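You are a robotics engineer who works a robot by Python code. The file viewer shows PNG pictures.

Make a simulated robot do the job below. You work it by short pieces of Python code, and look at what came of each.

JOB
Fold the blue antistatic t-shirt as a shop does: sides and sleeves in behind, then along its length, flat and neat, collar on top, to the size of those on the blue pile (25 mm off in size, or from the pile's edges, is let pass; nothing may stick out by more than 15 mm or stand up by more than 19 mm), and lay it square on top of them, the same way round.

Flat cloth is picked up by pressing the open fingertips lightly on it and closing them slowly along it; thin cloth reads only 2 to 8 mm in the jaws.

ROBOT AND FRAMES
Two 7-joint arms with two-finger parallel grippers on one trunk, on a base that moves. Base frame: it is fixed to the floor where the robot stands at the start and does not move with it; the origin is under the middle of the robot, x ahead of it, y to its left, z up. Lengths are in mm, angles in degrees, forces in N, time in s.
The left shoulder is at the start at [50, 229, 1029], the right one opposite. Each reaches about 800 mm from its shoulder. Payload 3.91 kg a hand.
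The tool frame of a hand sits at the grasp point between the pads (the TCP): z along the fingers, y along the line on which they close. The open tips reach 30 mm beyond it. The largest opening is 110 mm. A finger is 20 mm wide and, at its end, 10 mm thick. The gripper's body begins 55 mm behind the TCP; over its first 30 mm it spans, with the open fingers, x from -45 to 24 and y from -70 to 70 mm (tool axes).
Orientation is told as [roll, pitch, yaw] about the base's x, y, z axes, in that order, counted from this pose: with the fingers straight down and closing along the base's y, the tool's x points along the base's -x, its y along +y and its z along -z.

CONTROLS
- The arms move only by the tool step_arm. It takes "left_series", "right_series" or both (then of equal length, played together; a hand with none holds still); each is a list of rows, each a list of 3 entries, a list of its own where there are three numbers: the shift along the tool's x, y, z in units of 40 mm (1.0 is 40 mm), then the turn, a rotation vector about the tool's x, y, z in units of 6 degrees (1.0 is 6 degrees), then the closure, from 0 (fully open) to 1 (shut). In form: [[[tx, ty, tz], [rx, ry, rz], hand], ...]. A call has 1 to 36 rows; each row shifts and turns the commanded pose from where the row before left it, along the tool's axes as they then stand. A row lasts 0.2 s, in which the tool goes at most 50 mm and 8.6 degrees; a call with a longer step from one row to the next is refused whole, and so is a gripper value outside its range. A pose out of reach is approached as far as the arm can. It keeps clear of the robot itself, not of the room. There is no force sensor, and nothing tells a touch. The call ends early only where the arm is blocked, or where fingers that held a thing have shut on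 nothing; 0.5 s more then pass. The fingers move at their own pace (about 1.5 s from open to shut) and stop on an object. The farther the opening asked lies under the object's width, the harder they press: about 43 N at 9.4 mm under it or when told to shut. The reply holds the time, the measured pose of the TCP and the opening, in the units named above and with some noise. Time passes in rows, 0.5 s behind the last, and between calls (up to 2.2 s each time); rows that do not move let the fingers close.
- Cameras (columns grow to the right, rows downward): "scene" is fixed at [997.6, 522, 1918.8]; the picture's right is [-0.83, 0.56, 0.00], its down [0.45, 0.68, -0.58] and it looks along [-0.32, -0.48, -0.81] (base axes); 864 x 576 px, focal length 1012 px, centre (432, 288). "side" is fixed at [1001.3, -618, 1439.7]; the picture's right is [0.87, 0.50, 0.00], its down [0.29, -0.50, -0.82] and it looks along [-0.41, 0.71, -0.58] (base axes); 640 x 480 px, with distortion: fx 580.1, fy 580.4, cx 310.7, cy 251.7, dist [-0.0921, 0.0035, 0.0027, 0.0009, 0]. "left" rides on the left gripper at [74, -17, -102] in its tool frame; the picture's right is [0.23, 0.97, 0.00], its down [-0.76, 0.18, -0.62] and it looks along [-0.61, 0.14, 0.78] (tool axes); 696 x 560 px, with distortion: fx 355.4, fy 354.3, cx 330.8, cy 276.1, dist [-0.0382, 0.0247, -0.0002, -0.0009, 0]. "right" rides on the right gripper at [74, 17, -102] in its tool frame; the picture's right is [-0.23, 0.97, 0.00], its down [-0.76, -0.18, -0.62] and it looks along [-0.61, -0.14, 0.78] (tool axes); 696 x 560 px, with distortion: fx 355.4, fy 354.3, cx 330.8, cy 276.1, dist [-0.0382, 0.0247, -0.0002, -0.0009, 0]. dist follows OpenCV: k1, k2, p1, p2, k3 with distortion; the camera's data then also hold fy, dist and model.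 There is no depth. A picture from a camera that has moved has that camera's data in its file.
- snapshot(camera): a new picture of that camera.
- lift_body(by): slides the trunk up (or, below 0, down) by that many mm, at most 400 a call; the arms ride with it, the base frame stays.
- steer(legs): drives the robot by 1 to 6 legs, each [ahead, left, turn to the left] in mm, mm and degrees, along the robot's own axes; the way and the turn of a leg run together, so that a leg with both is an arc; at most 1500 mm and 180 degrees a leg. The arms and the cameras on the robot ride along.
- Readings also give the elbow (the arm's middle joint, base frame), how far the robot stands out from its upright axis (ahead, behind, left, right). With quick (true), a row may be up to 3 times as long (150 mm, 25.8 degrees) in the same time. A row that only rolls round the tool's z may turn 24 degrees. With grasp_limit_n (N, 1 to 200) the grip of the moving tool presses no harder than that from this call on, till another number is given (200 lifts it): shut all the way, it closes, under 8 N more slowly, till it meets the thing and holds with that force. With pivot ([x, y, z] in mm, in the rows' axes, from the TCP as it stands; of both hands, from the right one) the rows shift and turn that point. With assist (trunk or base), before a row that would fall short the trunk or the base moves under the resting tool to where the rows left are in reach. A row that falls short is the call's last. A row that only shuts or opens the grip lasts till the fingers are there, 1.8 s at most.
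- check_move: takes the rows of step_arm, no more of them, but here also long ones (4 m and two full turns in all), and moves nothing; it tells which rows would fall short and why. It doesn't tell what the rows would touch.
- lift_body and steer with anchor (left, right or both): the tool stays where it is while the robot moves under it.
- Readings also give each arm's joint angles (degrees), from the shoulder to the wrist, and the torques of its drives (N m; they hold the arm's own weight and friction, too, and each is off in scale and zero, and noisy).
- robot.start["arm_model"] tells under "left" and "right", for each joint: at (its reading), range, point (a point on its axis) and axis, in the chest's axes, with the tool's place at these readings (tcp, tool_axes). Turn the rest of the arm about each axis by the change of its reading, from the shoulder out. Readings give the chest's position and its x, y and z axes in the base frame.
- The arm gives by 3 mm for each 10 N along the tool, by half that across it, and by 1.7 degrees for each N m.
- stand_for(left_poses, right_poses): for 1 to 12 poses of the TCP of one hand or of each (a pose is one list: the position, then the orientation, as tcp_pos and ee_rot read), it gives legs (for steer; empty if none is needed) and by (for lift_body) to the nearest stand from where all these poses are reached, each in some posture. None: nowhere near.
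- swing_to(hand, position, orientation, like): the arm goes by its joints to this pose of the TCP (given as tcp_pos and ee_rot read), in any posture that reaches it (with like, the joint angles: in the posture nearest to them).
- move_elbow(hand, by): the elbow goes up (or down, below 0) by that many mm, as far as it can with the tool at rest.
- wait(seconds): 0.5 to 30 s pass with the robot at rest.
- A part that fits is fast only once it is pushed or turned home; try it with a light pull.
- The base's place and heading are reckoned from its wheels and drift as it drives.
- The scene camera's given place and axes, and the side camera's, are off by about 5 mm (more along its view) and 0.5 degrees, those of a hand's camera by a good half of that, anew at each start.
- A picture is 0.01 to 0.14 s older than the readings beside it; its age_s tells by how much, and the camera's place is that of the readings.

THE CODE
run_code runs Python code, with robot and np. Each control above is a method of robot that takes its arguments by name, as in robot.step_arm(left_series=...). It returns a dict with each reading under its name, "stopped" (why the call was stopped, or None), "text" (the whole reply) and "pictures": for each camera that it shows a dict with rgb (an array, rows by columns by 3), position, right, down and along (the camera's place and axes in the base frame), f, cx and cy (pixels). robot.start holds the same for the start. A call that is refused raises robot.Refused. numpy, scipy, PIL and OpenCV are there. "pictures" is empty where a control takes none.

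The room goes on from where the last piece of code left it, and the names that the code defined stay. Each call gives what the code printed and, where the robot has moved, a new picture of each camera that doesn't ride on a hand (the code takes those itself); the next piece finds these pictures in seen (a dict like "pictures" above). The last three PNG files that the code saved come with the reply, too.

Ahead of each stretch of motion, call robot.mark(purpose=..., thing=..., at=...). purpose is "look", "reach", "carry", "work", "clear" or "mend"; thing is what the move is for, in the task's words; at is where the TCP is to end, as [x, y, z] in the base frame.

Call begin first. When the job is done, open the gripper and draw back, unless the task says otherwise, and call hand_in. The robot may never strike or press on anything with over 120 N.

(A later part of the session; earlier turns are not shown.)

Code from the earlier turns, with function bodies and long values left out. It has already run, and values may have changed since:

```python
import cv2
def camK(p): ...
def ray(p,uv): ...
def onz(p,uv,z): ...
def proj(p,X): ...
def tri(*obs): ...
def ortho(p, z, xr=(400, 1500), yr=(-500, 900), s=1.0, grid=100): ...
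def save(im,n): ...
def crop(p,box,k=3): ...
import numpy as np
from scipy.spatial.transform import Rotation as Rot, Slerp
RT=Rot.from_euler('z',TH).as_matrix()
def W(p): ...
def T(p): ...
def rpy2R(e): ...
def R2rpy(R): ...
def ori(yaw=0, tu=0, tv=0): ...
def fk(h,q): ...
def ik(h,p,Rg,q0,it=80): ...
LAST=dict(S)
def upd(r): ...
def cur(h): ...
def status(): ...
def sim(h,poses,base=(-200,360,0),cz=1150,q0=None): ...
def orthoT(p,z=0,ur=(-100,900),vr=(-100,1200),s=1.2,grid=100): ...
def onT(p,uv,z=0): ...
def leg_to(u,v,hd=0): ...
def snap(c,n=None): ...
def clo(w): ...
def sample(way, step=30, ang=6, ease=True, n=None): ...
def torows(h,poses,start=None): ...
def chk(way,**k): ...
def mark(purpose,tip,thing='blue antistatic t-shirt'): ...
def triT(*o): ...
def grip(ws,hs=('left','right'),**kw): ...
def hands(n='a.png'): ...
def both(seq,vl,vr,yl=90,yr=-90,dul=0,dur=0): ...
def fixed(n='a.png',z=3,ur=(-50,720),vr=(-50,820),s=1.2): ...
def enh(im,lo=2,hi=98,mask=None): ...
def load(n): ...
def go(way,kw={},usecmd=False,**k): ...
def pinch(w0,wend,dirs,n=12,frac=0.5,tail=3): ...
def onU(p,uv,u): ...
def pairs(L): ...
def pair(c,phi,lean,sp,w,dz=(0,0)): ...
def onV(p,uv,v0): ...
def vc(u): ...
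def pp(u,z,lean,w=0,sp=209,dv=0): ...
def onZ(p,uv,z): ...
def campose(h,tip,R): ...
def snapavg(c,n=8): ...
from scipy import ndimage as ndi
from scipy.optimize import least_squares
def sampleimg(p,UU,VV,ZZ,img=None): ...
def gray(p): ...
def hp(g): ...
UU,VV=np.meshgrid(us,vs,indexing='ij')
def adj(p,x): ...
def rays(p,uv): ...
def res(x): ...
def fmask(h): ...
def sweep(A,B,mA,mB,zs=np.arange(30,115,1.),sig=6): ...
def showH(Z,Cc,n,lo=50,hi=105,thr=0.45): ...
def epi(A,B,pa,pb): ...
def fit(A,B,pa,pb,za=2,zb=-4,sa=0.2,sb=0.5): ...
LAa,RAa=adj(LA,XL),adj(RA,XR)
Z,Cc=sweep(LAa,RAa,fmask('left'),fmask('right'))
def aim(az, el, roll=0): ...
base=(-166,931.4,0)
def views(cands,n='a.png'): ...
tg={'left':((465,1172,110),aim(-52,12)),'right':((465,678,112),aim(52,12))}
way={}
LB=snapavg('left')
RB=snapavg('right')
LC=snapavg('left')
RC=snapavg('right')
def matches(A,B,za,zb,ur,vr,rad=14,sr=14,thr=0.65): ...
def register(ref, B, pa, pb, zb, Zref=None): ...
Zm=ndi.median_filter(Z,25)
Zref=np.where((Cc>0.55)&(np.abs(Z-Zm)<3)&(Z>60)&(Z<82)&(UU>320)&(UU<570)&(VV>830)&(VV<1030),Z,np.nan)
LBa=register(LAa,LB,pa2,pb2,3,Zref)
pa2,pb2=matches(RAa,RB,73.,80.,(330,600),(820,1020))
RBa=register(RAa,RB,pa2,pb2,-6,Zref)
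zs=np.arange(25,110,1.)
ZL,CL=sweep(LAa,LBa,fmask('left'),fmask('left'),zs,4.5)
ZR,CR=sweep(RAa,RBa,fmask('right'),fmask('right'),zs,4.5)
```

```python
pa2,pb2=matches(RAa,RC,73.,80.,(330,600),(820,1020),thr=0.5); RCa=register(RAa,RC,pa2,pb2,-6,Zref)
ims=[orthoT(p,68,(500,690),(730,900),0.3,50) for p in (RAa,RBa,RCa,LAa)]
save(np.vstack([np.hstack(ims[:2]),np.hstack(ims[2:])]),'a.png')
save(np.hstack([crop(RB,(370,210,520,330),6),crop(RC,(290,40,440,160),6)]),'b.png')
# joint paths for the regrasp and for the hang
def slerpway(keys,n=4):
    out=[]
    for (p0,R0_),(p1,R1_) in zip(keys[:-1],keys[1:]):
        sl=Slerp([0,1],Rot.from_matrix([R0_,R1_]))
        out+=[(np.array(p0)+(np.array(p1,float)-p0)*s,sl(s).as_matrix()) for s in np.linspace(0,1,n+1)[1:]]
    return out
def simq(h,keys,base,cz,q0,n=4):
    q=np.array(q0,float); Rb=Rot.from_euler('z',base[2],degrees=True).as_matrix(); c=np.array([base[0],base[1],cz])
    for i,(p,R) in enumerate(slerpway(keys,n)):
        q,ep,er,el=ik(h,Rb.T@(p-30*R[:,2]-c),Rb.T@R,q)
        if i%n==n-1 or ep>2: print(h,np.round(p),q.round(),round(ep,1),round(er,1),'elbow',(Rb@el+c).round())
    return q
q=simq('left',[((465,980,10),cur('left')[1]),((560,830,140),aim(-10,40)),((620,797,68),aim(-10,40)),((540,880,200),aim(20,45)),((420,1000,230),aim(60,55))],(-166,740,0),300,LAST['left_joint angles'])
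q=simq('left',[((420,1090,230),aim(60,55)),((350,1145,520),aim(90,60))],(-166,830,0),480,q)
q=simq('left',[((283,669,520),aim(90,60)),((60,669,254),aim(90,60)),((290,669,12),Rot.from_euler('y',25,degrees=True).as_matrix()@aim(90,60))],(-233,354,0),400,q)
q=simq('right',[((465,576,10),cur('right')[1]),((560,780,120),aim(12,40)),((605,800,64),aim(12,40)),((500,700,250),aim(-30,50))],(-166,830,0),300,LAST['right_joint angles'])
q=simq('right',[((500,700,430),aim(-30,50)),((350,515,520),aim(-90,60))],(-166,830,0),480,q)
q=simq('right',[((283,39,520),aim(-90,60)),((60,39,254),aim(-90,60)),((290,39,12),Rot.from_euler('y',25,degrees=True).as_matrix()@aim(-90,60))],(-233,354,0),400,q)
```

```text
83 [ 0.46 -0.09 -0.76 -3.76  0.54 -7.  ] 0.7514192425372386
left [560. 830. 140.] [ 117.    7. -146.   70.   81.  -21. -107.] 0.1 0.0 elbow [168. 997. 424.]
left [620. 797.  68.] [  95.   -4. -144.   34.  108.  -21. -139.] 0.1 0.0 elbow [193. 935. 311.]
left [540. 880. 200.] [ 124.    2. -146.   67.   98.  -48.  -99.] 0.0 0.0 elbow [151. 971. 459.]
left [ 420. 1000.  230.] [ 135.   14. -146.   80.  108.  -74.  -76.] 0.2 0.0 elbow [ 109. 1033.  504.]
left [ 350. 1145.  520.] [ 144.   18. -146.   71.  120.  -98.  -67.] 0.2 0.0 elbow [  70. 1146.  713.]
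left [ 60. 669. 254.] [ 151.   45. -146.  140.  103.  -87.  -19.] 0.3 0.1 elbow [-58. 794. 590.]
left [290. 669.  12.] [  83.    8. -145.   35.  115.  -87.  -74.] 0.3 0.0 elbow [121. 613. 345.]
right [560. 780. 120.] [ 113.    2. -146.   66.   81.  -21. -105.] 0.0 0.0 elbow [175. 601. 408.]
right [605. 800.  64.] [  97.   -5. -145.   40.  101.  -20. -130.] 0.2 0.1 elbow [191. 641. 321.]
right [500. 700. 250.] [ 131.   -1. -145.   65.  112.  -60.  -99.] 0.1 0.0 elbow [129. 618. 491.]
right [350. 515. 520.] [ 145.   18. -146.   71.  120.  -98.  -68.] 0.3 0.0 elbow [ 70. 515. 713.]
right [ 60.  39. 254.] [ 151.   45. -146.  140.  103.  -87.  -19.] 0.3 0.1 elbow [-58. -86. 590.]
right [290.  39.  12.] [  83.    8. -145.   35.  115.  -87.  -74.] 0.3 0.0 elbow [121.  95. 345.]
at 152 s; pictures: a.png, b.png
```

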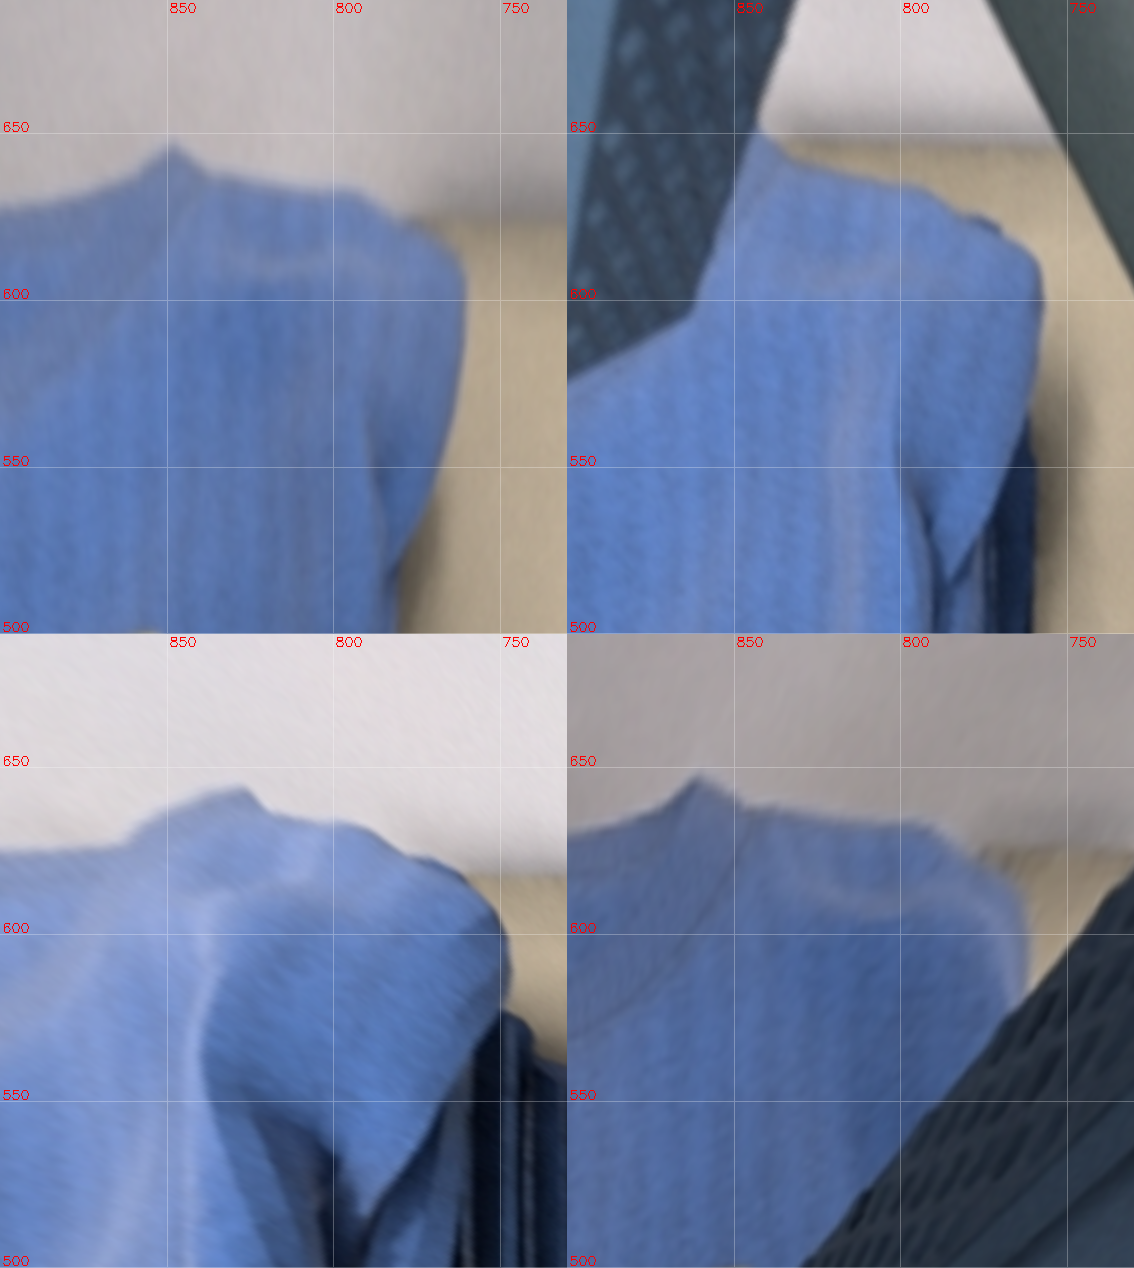

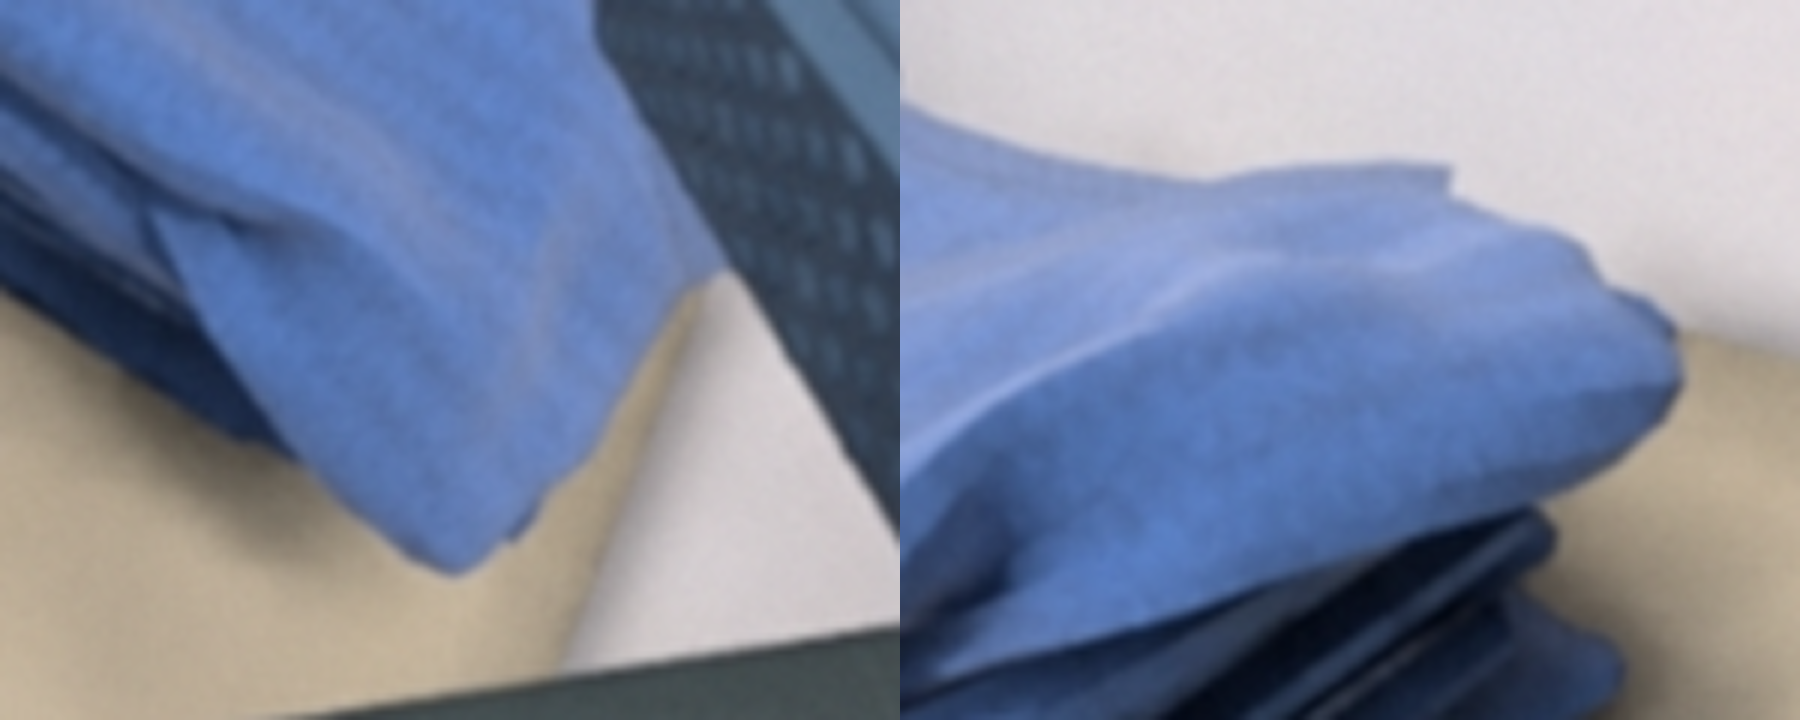

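```python
mark('mend',(611,797,71))
w={'left':[((490,1130,200),aim(-38,22),clo(80)),((545,1020,285),aim(-10,40),clo(50))]}
chk(w,step=28,ang=7)
r=go(w,step=28,ang=7)
r=upd(robot.steer(legs=[leg_to(-168,740)],anchor='right')); print(r['stopped'])
r=upd(robot.lift_body(by=-108,anchor='right')); print(r['stopped']); status()
L26,R26=hands('b.png')
w={'left':[((611,797,110),aim(-8,40),clo(48)),((611,797,71),aim(-8,40),clo(48))]}
chk(w,step=15)
```

```text
12 rows: every row is in reach
left tip [ 546.  1020.2  285.2] z [ 0.75 -0.13 -0.64] -x [-0.63  0.11 -0.76] w 51.7 q [122.0, 9.1, -144.3, 74.9, 85.0, -24.0, -110.0] tq [16.46, 1.07, 3.06, -5.78, -0.49, 0.38, 0.27] elb [ 153. 1198.  558.]
right tip [465.1 677.9 112.4] z [ 0.6   0.77 -0.2 ] -x [-0.13 -0.16 -0.98] w 109.9 q [57.2, 49.8, -83.1, 59.5, 3.0, 41.6, -116.5] tq [9.31, 3.45, 8.56, 1.33, 0.72, 0.39, 0.02] elb [ 66. 478. 294.]
chest [-166.1  931.2  408. ] base [632.3, 706.7, -19.1] t 154.8 stopped None
None
None
left tip [546.1 831.1 177.7] z [ 0.75 -0.14 -0.64] -x [-0.63  0.11 -0.77] w 51.7 q [122.1, 9.2, -144.3, 74.9, 85.0, -24.0, -110.0] tq [16.09, 0.36, 3.11, -6.15, -0.43, 0.37, 0.28] elb [ 154. 1010.  450.]
right tip [466.6 679.3 113.7] z [ 0.6   0.77 -0.21] -x [-0.12 -0.16 -0.98] w 109.9 q [74.3, 42.8, -92.6, 86.4, 3.8, 6.9, -106.4] tq [9.96, 1.05, 10.93, 1.33, 0.09, 0.37, -0.08] elb [115. 318. 234.]
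chest [-166.2  743.3  300.2] base [570.5, 529.1, -19.0] t 161.2 stopped None
11 rows: every row is in reach
at 161 s; pictures: scene, side, b.png
```

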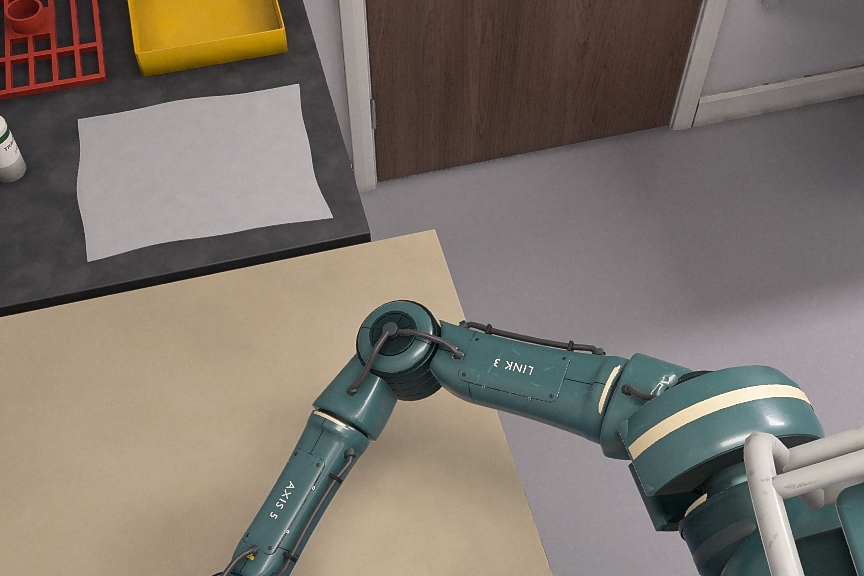

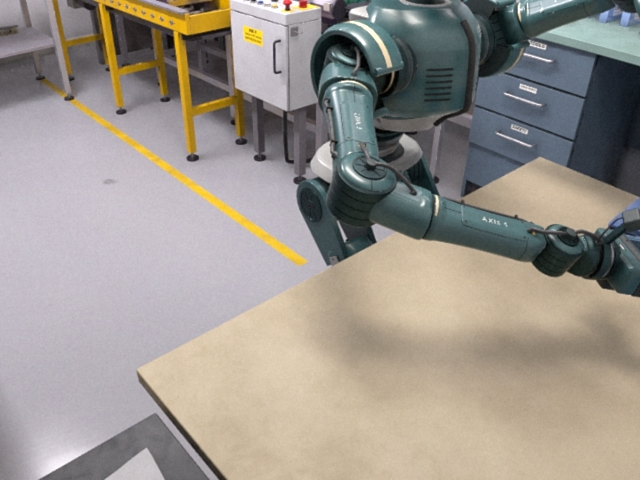

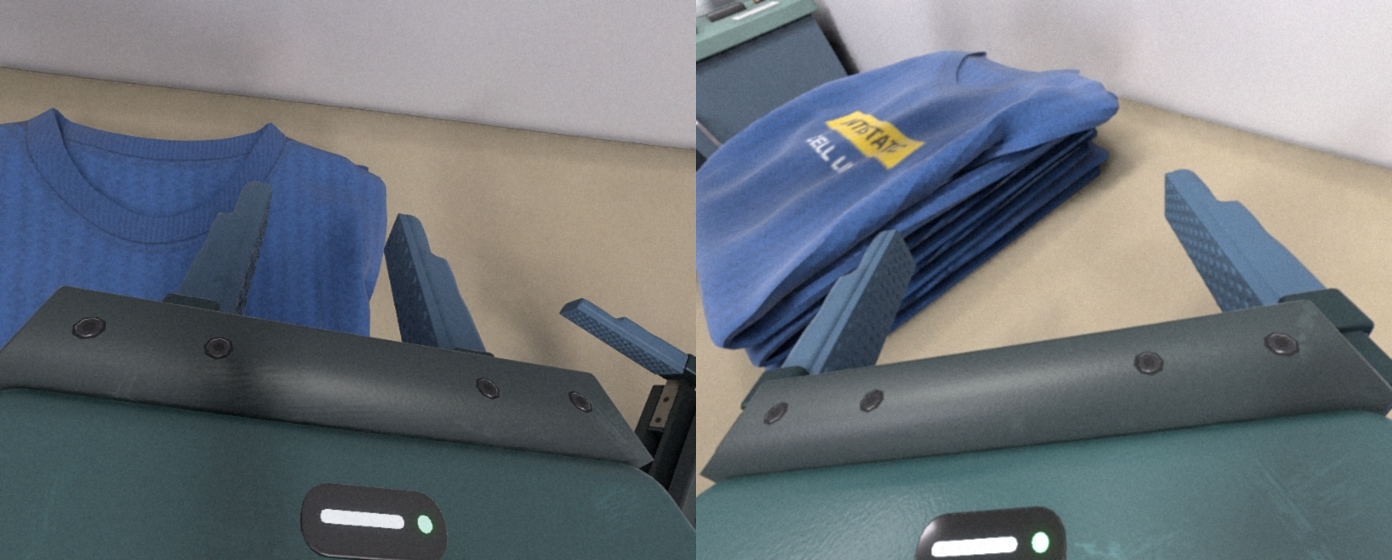

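```python
status()
import inspect
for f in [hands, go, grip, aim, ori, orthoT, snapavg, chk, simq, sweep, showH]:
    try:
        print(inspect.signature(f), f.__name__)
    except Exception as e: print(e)
hands('c1')
```

```text
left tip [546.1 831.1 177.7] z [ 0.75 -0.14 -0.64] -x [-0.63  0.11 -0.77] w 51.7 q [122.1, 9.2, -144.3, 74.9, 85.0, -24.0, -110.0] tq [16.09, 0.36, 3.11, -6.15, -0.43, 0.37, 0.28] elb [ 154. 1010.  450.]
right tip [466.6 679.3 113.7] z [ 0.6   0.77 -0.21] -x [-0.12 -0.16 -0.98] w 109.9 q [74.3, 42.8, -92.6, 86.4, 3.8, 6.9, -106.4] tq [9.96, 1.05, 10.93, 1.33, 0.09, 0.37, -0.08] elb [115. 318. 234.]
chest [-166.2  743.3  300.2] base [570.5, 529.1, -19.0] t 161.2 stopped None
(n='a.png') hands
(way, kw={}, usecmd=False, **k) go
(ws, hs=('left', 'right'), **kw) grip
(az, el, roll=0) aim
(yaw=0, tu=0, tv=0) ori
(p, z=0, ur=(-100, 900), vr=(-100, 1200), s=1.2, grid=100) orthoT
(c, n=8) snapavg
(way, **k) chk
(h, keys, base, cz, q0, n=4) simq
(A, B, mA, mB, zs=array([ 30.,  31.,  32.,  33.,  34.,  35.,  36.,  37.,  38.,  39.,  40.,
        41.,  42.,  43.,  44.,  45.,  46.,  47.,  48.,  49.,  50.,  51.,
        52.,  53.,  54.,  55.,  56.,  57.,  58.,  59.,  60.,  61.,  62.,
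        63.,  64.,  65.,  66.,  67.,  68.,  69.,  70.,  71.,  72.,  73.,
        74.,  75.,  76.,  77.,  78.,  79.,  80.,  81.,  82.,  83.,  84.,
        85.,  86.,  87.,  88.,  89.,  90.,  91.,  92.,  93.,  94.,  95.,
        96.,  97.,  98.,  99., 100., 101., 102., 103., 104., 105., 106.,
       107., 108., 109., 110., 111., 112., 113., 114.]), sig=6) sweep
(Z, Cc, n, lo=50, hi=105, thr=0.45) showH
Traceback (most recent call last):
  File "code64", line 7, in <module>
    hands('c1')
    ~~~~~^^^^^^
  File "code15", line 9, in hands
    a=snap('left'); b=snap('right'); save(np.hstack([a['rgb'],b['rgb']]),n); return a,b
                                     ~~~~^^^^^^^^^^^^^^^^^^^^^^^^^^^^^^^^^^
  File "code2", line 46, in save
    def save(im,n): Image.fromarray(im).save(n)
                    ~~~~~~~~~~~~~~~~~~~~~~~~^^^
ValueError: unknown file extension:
at 161 s; pictures: none, as the robot has not moved
```

```python
a,b=hands('c1.png')
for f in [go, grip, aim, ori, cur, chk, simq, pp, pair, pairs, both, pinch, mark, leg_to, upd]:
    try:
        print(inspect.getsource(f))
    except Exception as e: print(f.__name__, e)
```

```text
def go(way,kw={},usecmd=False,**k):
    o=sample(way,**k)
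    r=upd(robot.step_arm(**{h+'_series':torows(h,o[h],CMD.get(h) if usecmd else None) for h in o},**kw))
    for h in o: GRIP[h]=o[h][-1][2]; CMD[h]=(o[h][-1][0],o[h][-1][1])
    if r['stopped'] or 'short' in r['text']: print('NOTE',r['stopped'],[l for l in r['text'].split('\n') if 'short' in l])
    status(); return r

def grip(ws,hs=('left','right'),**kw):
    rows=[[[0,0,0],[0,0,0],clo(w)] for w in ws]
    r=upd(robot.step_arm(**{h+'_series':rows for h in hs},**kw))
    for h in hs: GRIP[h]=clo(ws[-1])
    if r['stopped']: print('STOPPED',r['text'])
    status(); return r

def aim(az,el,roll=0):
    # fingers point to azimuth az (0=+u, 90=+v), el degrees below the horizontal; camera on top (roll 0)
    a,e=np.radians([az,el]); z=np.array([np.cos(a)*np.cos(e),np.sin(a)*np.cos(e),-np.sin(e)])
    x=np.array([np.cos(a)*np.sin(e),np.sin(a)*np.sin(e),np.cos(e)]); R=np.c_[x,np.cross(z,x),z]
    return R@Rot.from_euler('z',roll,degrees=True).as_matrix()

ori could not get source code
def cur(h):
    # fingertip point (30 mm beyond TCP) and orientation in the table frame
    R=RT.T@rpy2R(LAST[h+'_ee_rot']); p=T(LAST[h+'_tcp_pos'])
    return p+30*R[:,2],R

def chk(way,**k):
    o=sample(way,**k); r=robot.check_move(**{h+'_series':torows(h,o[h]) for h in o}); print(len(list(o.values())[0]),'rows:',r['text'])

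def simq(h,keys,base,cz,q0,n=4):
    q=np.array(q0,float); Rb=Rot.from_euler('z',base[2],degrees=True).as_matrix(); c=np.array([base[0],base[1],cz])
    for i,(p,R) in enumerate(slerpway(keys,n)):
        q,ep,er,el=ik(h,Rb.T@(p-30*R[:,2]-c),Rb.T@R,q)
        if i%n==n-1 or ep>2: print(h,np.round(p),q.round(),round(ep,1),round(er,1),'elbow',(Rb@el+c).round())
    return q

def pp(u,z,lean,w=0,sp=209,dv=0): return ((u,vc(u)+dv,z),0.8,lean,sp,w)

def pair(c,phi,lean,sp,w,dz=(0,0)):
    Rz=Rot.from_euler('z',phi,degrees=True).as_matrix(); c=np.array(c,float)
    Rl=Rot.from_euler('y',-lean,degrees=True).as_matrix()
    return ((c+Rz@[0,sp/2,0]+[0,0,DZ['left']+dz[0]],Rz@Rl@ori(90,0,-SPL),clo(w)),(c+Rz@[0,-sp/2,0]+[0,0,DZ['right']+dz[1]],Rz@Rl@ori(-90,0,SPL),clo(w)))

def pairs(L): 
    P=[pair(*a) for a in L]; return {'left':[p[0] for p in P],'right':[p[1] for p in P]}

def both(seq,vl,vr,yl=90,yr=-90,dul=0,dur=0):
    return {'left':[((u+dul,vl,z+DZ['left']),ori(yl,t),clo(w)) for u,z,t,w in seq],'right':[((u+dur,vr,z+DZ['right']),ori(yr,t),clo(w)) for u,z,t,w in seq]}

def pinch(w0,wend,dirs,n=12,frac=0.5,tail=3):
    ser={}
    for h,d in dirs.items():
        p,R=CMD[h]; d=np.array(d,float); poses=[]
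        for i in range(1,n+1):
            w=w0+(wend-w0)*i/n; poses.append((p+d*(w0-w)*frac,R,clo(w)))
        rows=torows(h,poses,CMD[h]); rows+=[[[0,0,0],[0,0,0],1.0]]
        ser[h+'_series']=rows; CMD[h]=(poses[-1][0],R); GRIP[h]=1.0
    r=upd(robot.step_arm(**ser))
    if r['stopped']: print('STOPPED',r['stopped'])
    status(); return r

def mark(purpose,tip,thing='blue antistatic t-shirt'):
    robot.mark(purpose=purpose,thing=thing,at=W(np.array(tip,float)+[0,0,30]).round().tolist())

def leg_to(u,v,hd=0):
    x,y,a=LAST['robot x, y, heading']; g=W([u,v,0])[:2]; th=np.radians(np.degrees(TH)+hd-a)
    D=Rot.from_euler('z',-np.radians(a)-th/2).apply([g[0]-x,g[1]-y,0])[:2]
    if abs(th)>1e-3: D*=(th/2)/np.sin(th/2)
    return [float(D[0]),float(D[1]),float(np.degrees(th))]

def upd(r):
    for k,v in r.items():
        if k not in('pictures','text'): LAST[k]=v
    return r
at 161 s; pictures: c1.png
```

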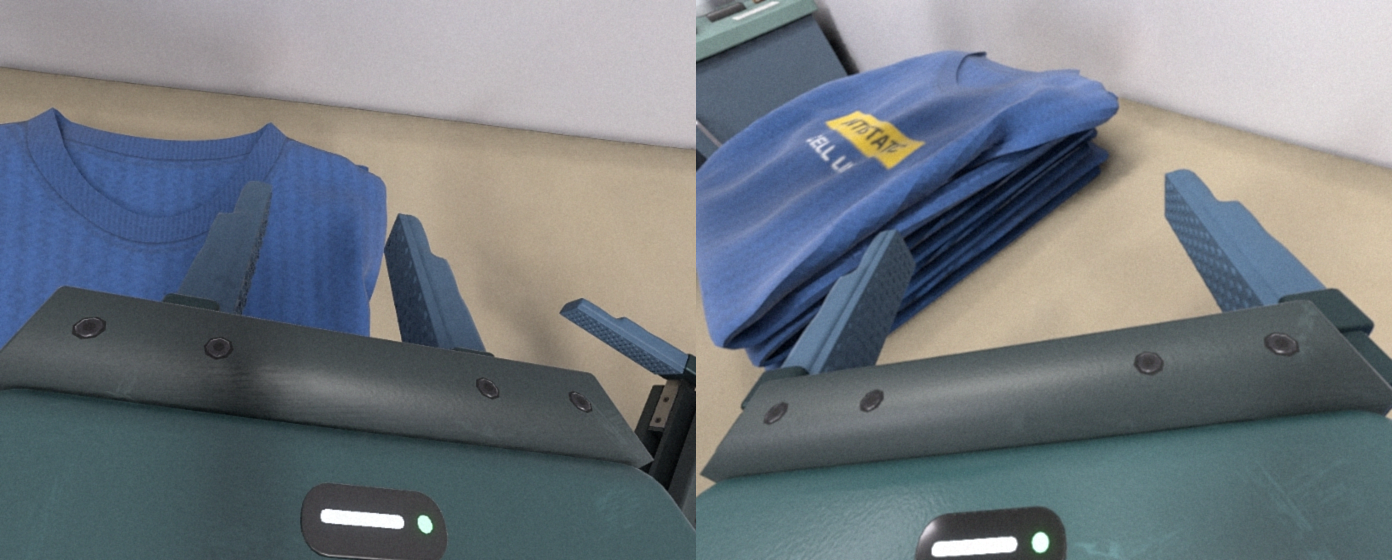

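```python
La=snapavg('left',8); Ra=snapavg('right',8)
o1=orthoT(La,80,(480,720),(700,1020),s=3,grid=20)
save(o1,'c2.png')
im=Ra['rgb'][30:330,150:480]; save(cv2.resize(im,None,fx=3.5,fy=3.5,interpolation=cv2.INTER_CUBIC),'c3.png')
im=La['rgb'][80:340,0:480]; save(cv2.resize(im,None,fx=2.6,fy=2.6,interpolation=cv2.INTER_CUBIC),'c4.png')
print(w)
```

```text
{'left': [((611, 797, 110), array([[ 0.63653204, -0.1391731 ,  0.75858935],
       [-0.08945874, -0.99026807, -0.10661278],
       [ 0.76604444,  0.        , -0.64278761]]), 0.5636363636363637), ((611, 797, 71), array([[ 0.63653204, -0.1391731 ,  0.75858935],
       [-0.08945874, -0.99026807, -0.10661278],
       [ 0.76604444,  0.        , -0.64278761]]), 0.5636363636363637)]}
at 161 s; pictures: c2.png, c3.png, c4.png
```

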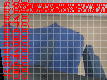

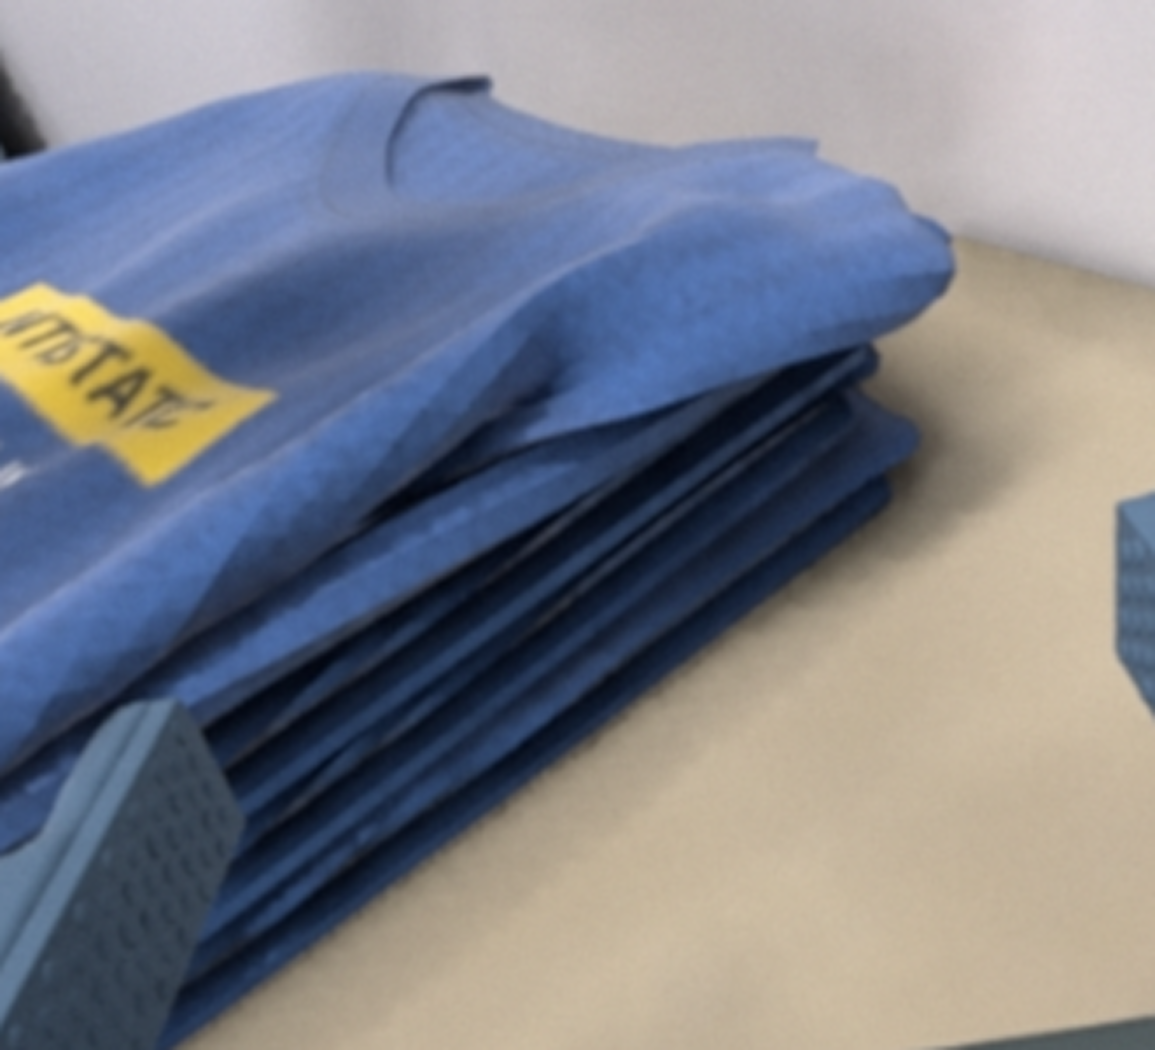

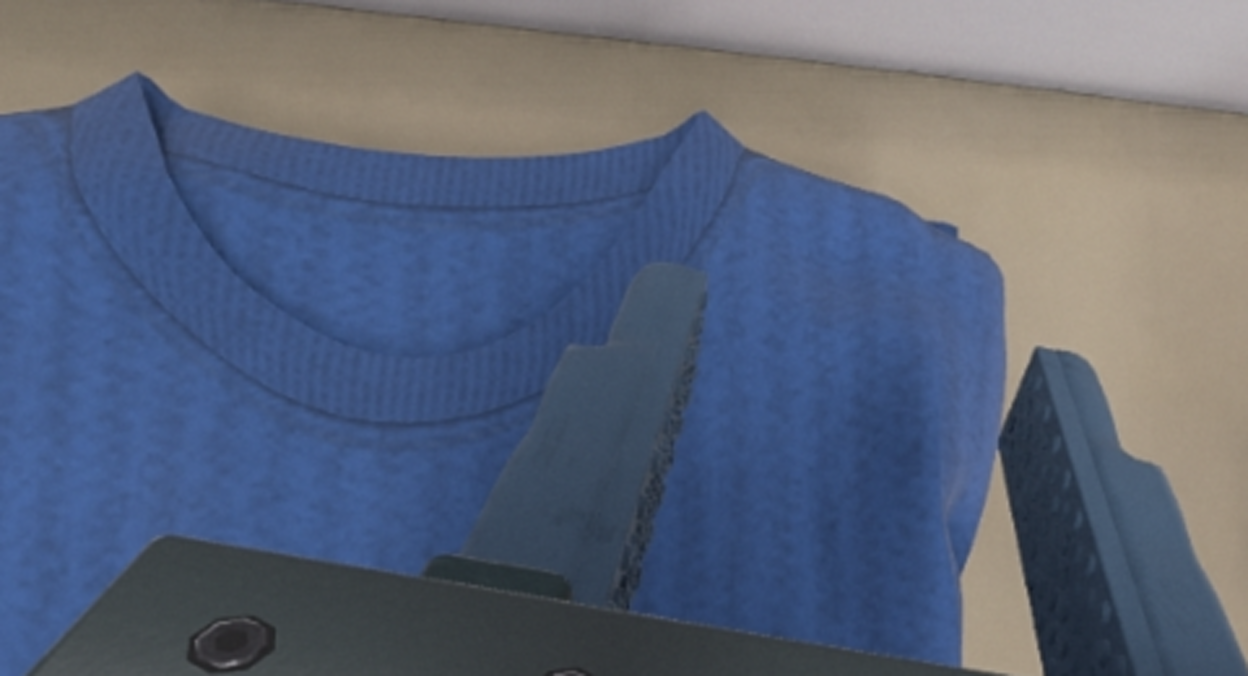

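```python
o1=orthoT(La,80,(480,720),(700,1020),s=0.3,grid=20)
save(o1,'c2.png')
def px4(x,y): return (x/2.6, y/2.6+80)
for n,(x,y) in dict(tipL=(137,72),tipR=(704,111),baseL=(72,106),baseR=(745,148),sh1=(900,200),sh2=(990,255),e1=(1003,350),e2=(965,560),neck=(410,425)).items():
    for z in (72,80,88):
        print(n,z,np.round(onT(La,*px4(x,y),z)) if True else 0,end=' | ')
    print()
```

```text
Traceback (most recent call last):
  File "code67", line 6, in <module>
    print(n,z,np.round(onT(La,*px4(x,y),z)) if True else 0,end=' | ')
                       ~~~^^^^^^^^^^^^^^^^
TypeError: onT() takes from 2 to 3 positional arguments but 4 were given
at 161 s; pictures: c2.png
```

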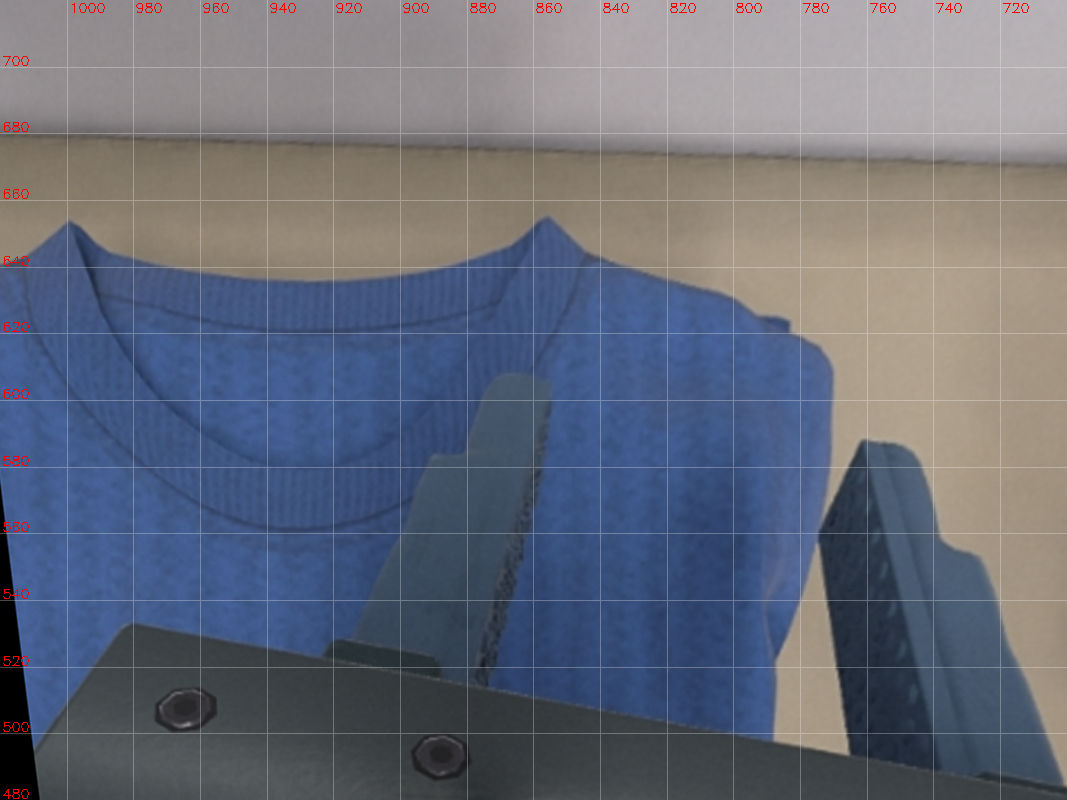

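```python
mark('mend',(611,796,72))
R=aim(-8,40)
r=go({'left':[((609,798,115),R,clo(48)),((611,796,82),R,clo(48))]})
a,b=snapavg('left',4),snapavg('right',4)
save(np.hstack([a['rgb'],b['rgb']]),'c1.png')
im=b['rgb'][0:300,150:480]; save(cv2.resize(im,None,fx=3.5,fy=3.5,interpolation=cv2.INTER_CUBIC),'c3.png')
```

```text
left tip [611.3 796.6  81. ] z [ 0.76 -0.11 -0.64] -x [-0.64  0.09 -0.76] w 47.7 q [92.5, 2.1, -120.9, 40.7, 76.4, -31.9, -127.6] tq [18.49, 0.26, 3.51, -4.21, -0.3, 0.54, 0.17] elb [195. 966. 304.]
right tip [466.3 679.7 113. ] z [ 0.6   0.77 -0.21] -x [-0.12 -0.16 -0.98] w 109.9 q [74.1, 42.7, -92.4, 86.3, 3.8, 7.0, -106.6] tq [10.41, 1.19, 10.73, 1.47, 0.12, 0.24, -0.04] elb [115. 318. 234.]
chest [-166.2  743.3  300.7] base [570.5, 529.1, -19.0] t 164.0 stopped None
at 164 s; pictures: scene, side, c1.png, c3.png
```

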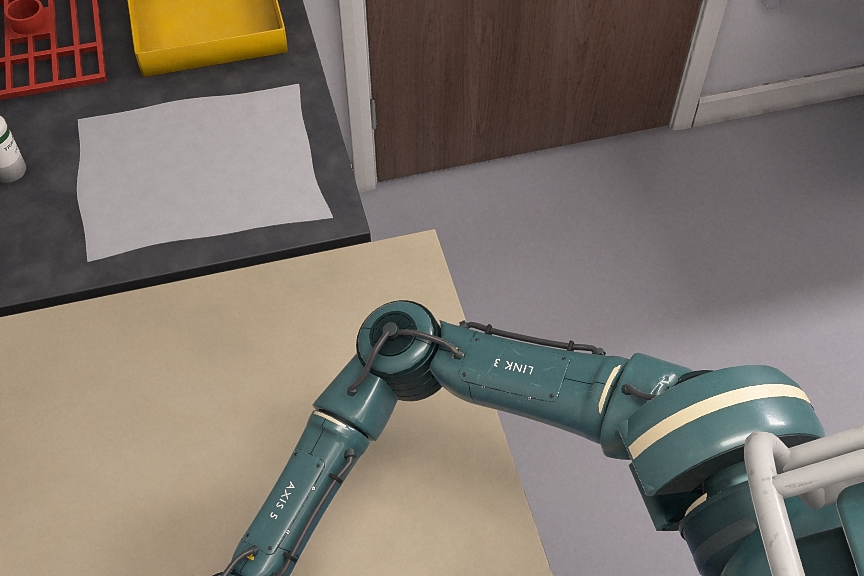

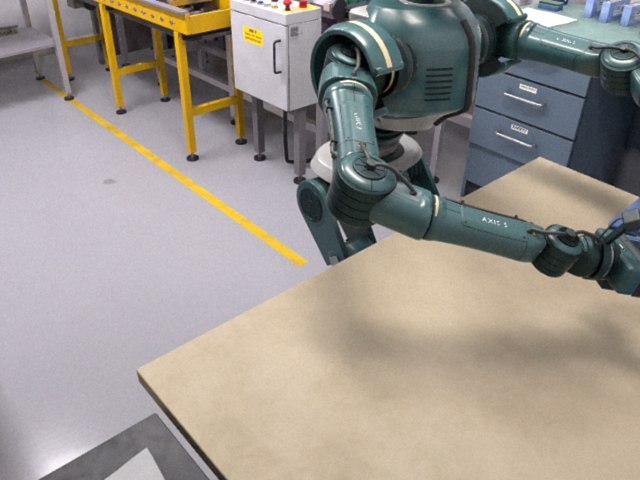

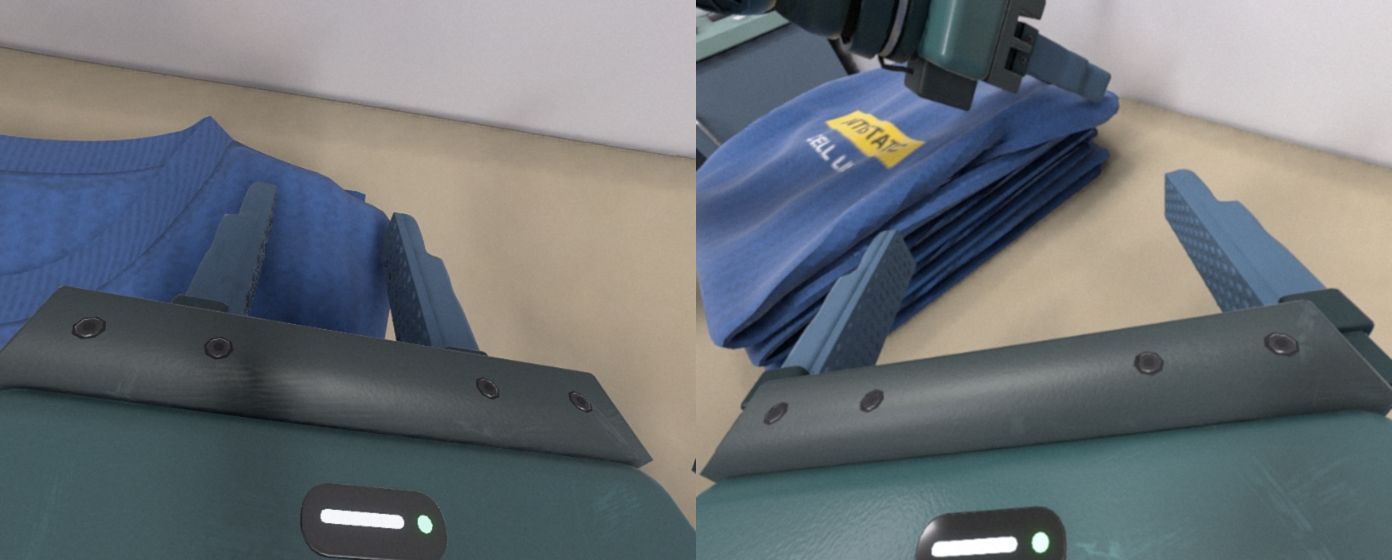

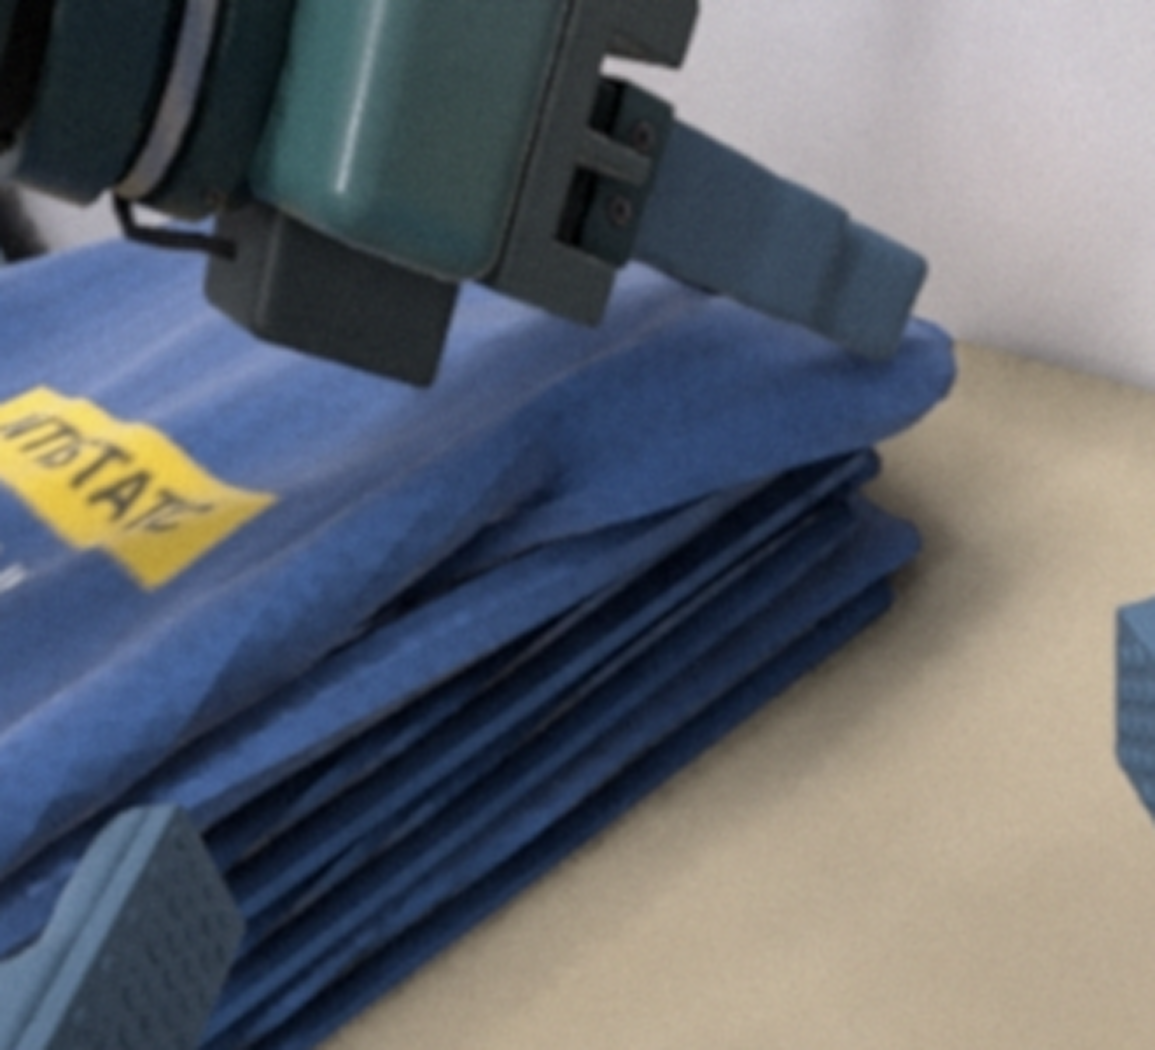

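```python
r=go({'left':[((611,796,72),R,clo(48))]},usecmd=True)
def look2():
    a,b=snapavg('left',4),snapavg('right',4)
    i1=cv2.resize(a['rgb'][80:350,150:480],None,fx=2.4,fy=2.4,interpolation=cv2.INTER_CUBIC)
    i2=cv2.resize(b['rgb'][0:270,200:480],None,fx=2.4,fy=2.4,interpolation=cv2.INTER_CUBIC)
    save(np.hstack([i1,i2]),'c3.png'); return a,b
a,b=look2()
```

```text
left tip [611.3 797.   70.3] z [ 0.76 -0.1  -0.64] -x [-0.64  0.09 -0.76] w 47.7 q [91.3, 1.7, -121.0, 39.7, 75.7, -31.2, -127.4] tq [18.55, -0.67, 3.23, -4.11, -0.47, 0.52, 0.25] elb [195. 964. 297.]
right tip [466.3 679.6 113. ] z [ 0.6   0.77 -0.21] -x [-0.12 -0.16 -0.98] w 109.9 q [74.1, 42.7, -92.4, 86.3, 3.8, 7.0, -106.6] tq [10.36, 1.5, 10.78, 1.97, 0.13, 0.28, -0.01] elb [115. 318. 234.]
chest [-166.2  743.3  300.7] base [570.5, 529.1, -19.0] t 164.8 stopped None
at 165 s; pictures: scene, side, c3.png
```

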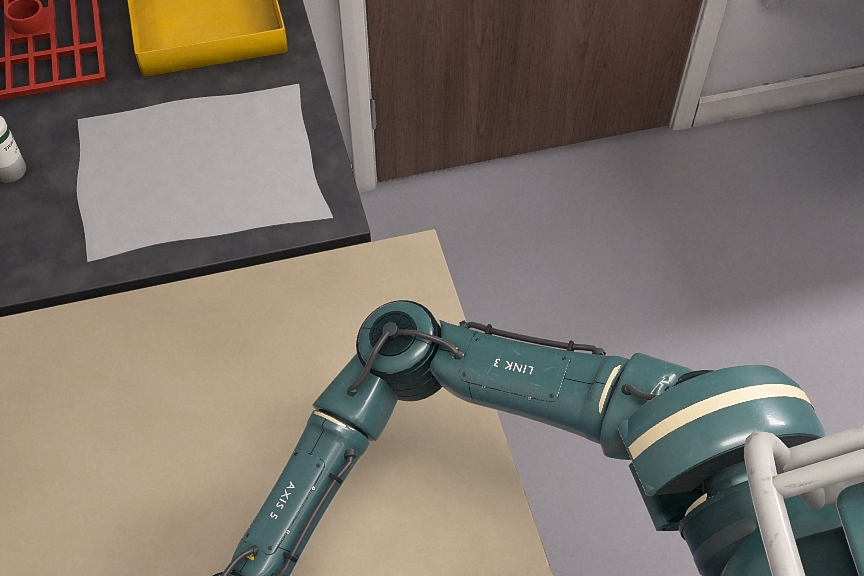

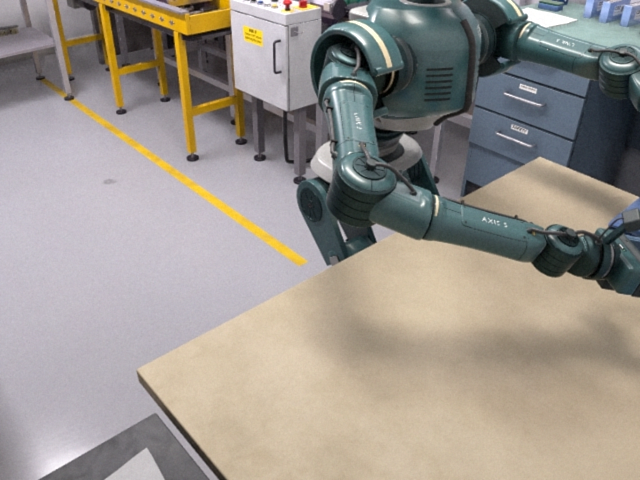

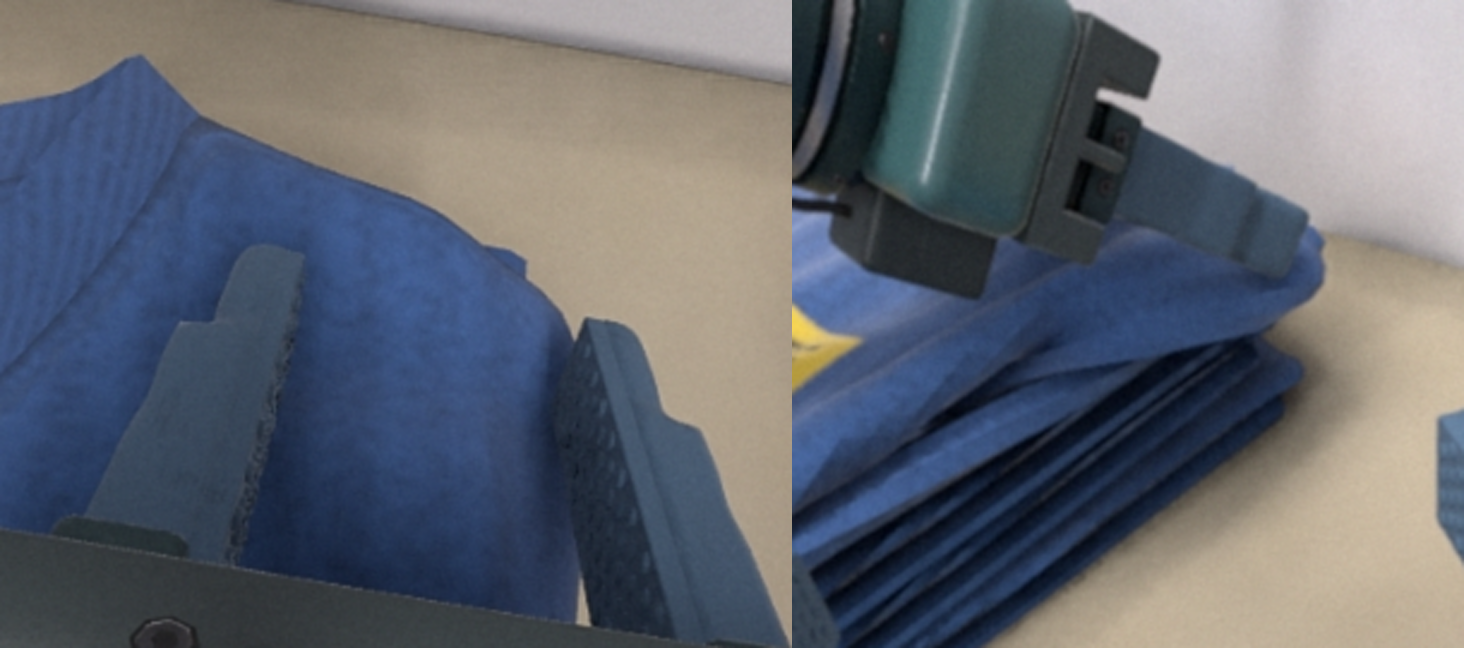

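```python
r=grip([44,39,34,29,24],hs=('left',))
a,b=look2()
```

```text
left tip [611.1 796.8  71. ] z [ 0.76 -0.1  -0.64] -x [-0.64  0.09 -0.77] w 24.1 q [91.4, 1.8, -121.1, 39.9, 75.4, -31.2, -127.1] tq [18.46, 0.1, 3.1, -4.1, -0.33, 0.42, 0.2] elb [195. 964. 298.]
right tip [466.3 679.6 113. ] z [ 0.6   0.77 -0.21] -x [-0.12 -0.16 -0.98] w 109.9 q [74.1, 42.7, -92.4, 86.3, 3.8, 7.0, -106.6] tq [10.4, 1.3, 10.63, 1.55, 0.13, 0.26, 0.02] elb [115. 318. 234.]
chest [-166.2  743.3  300.7] base [570.5, 529.1, -19.0] t 167.0 stopped None
at 167 s; pictures: scene, side, c3.png
```

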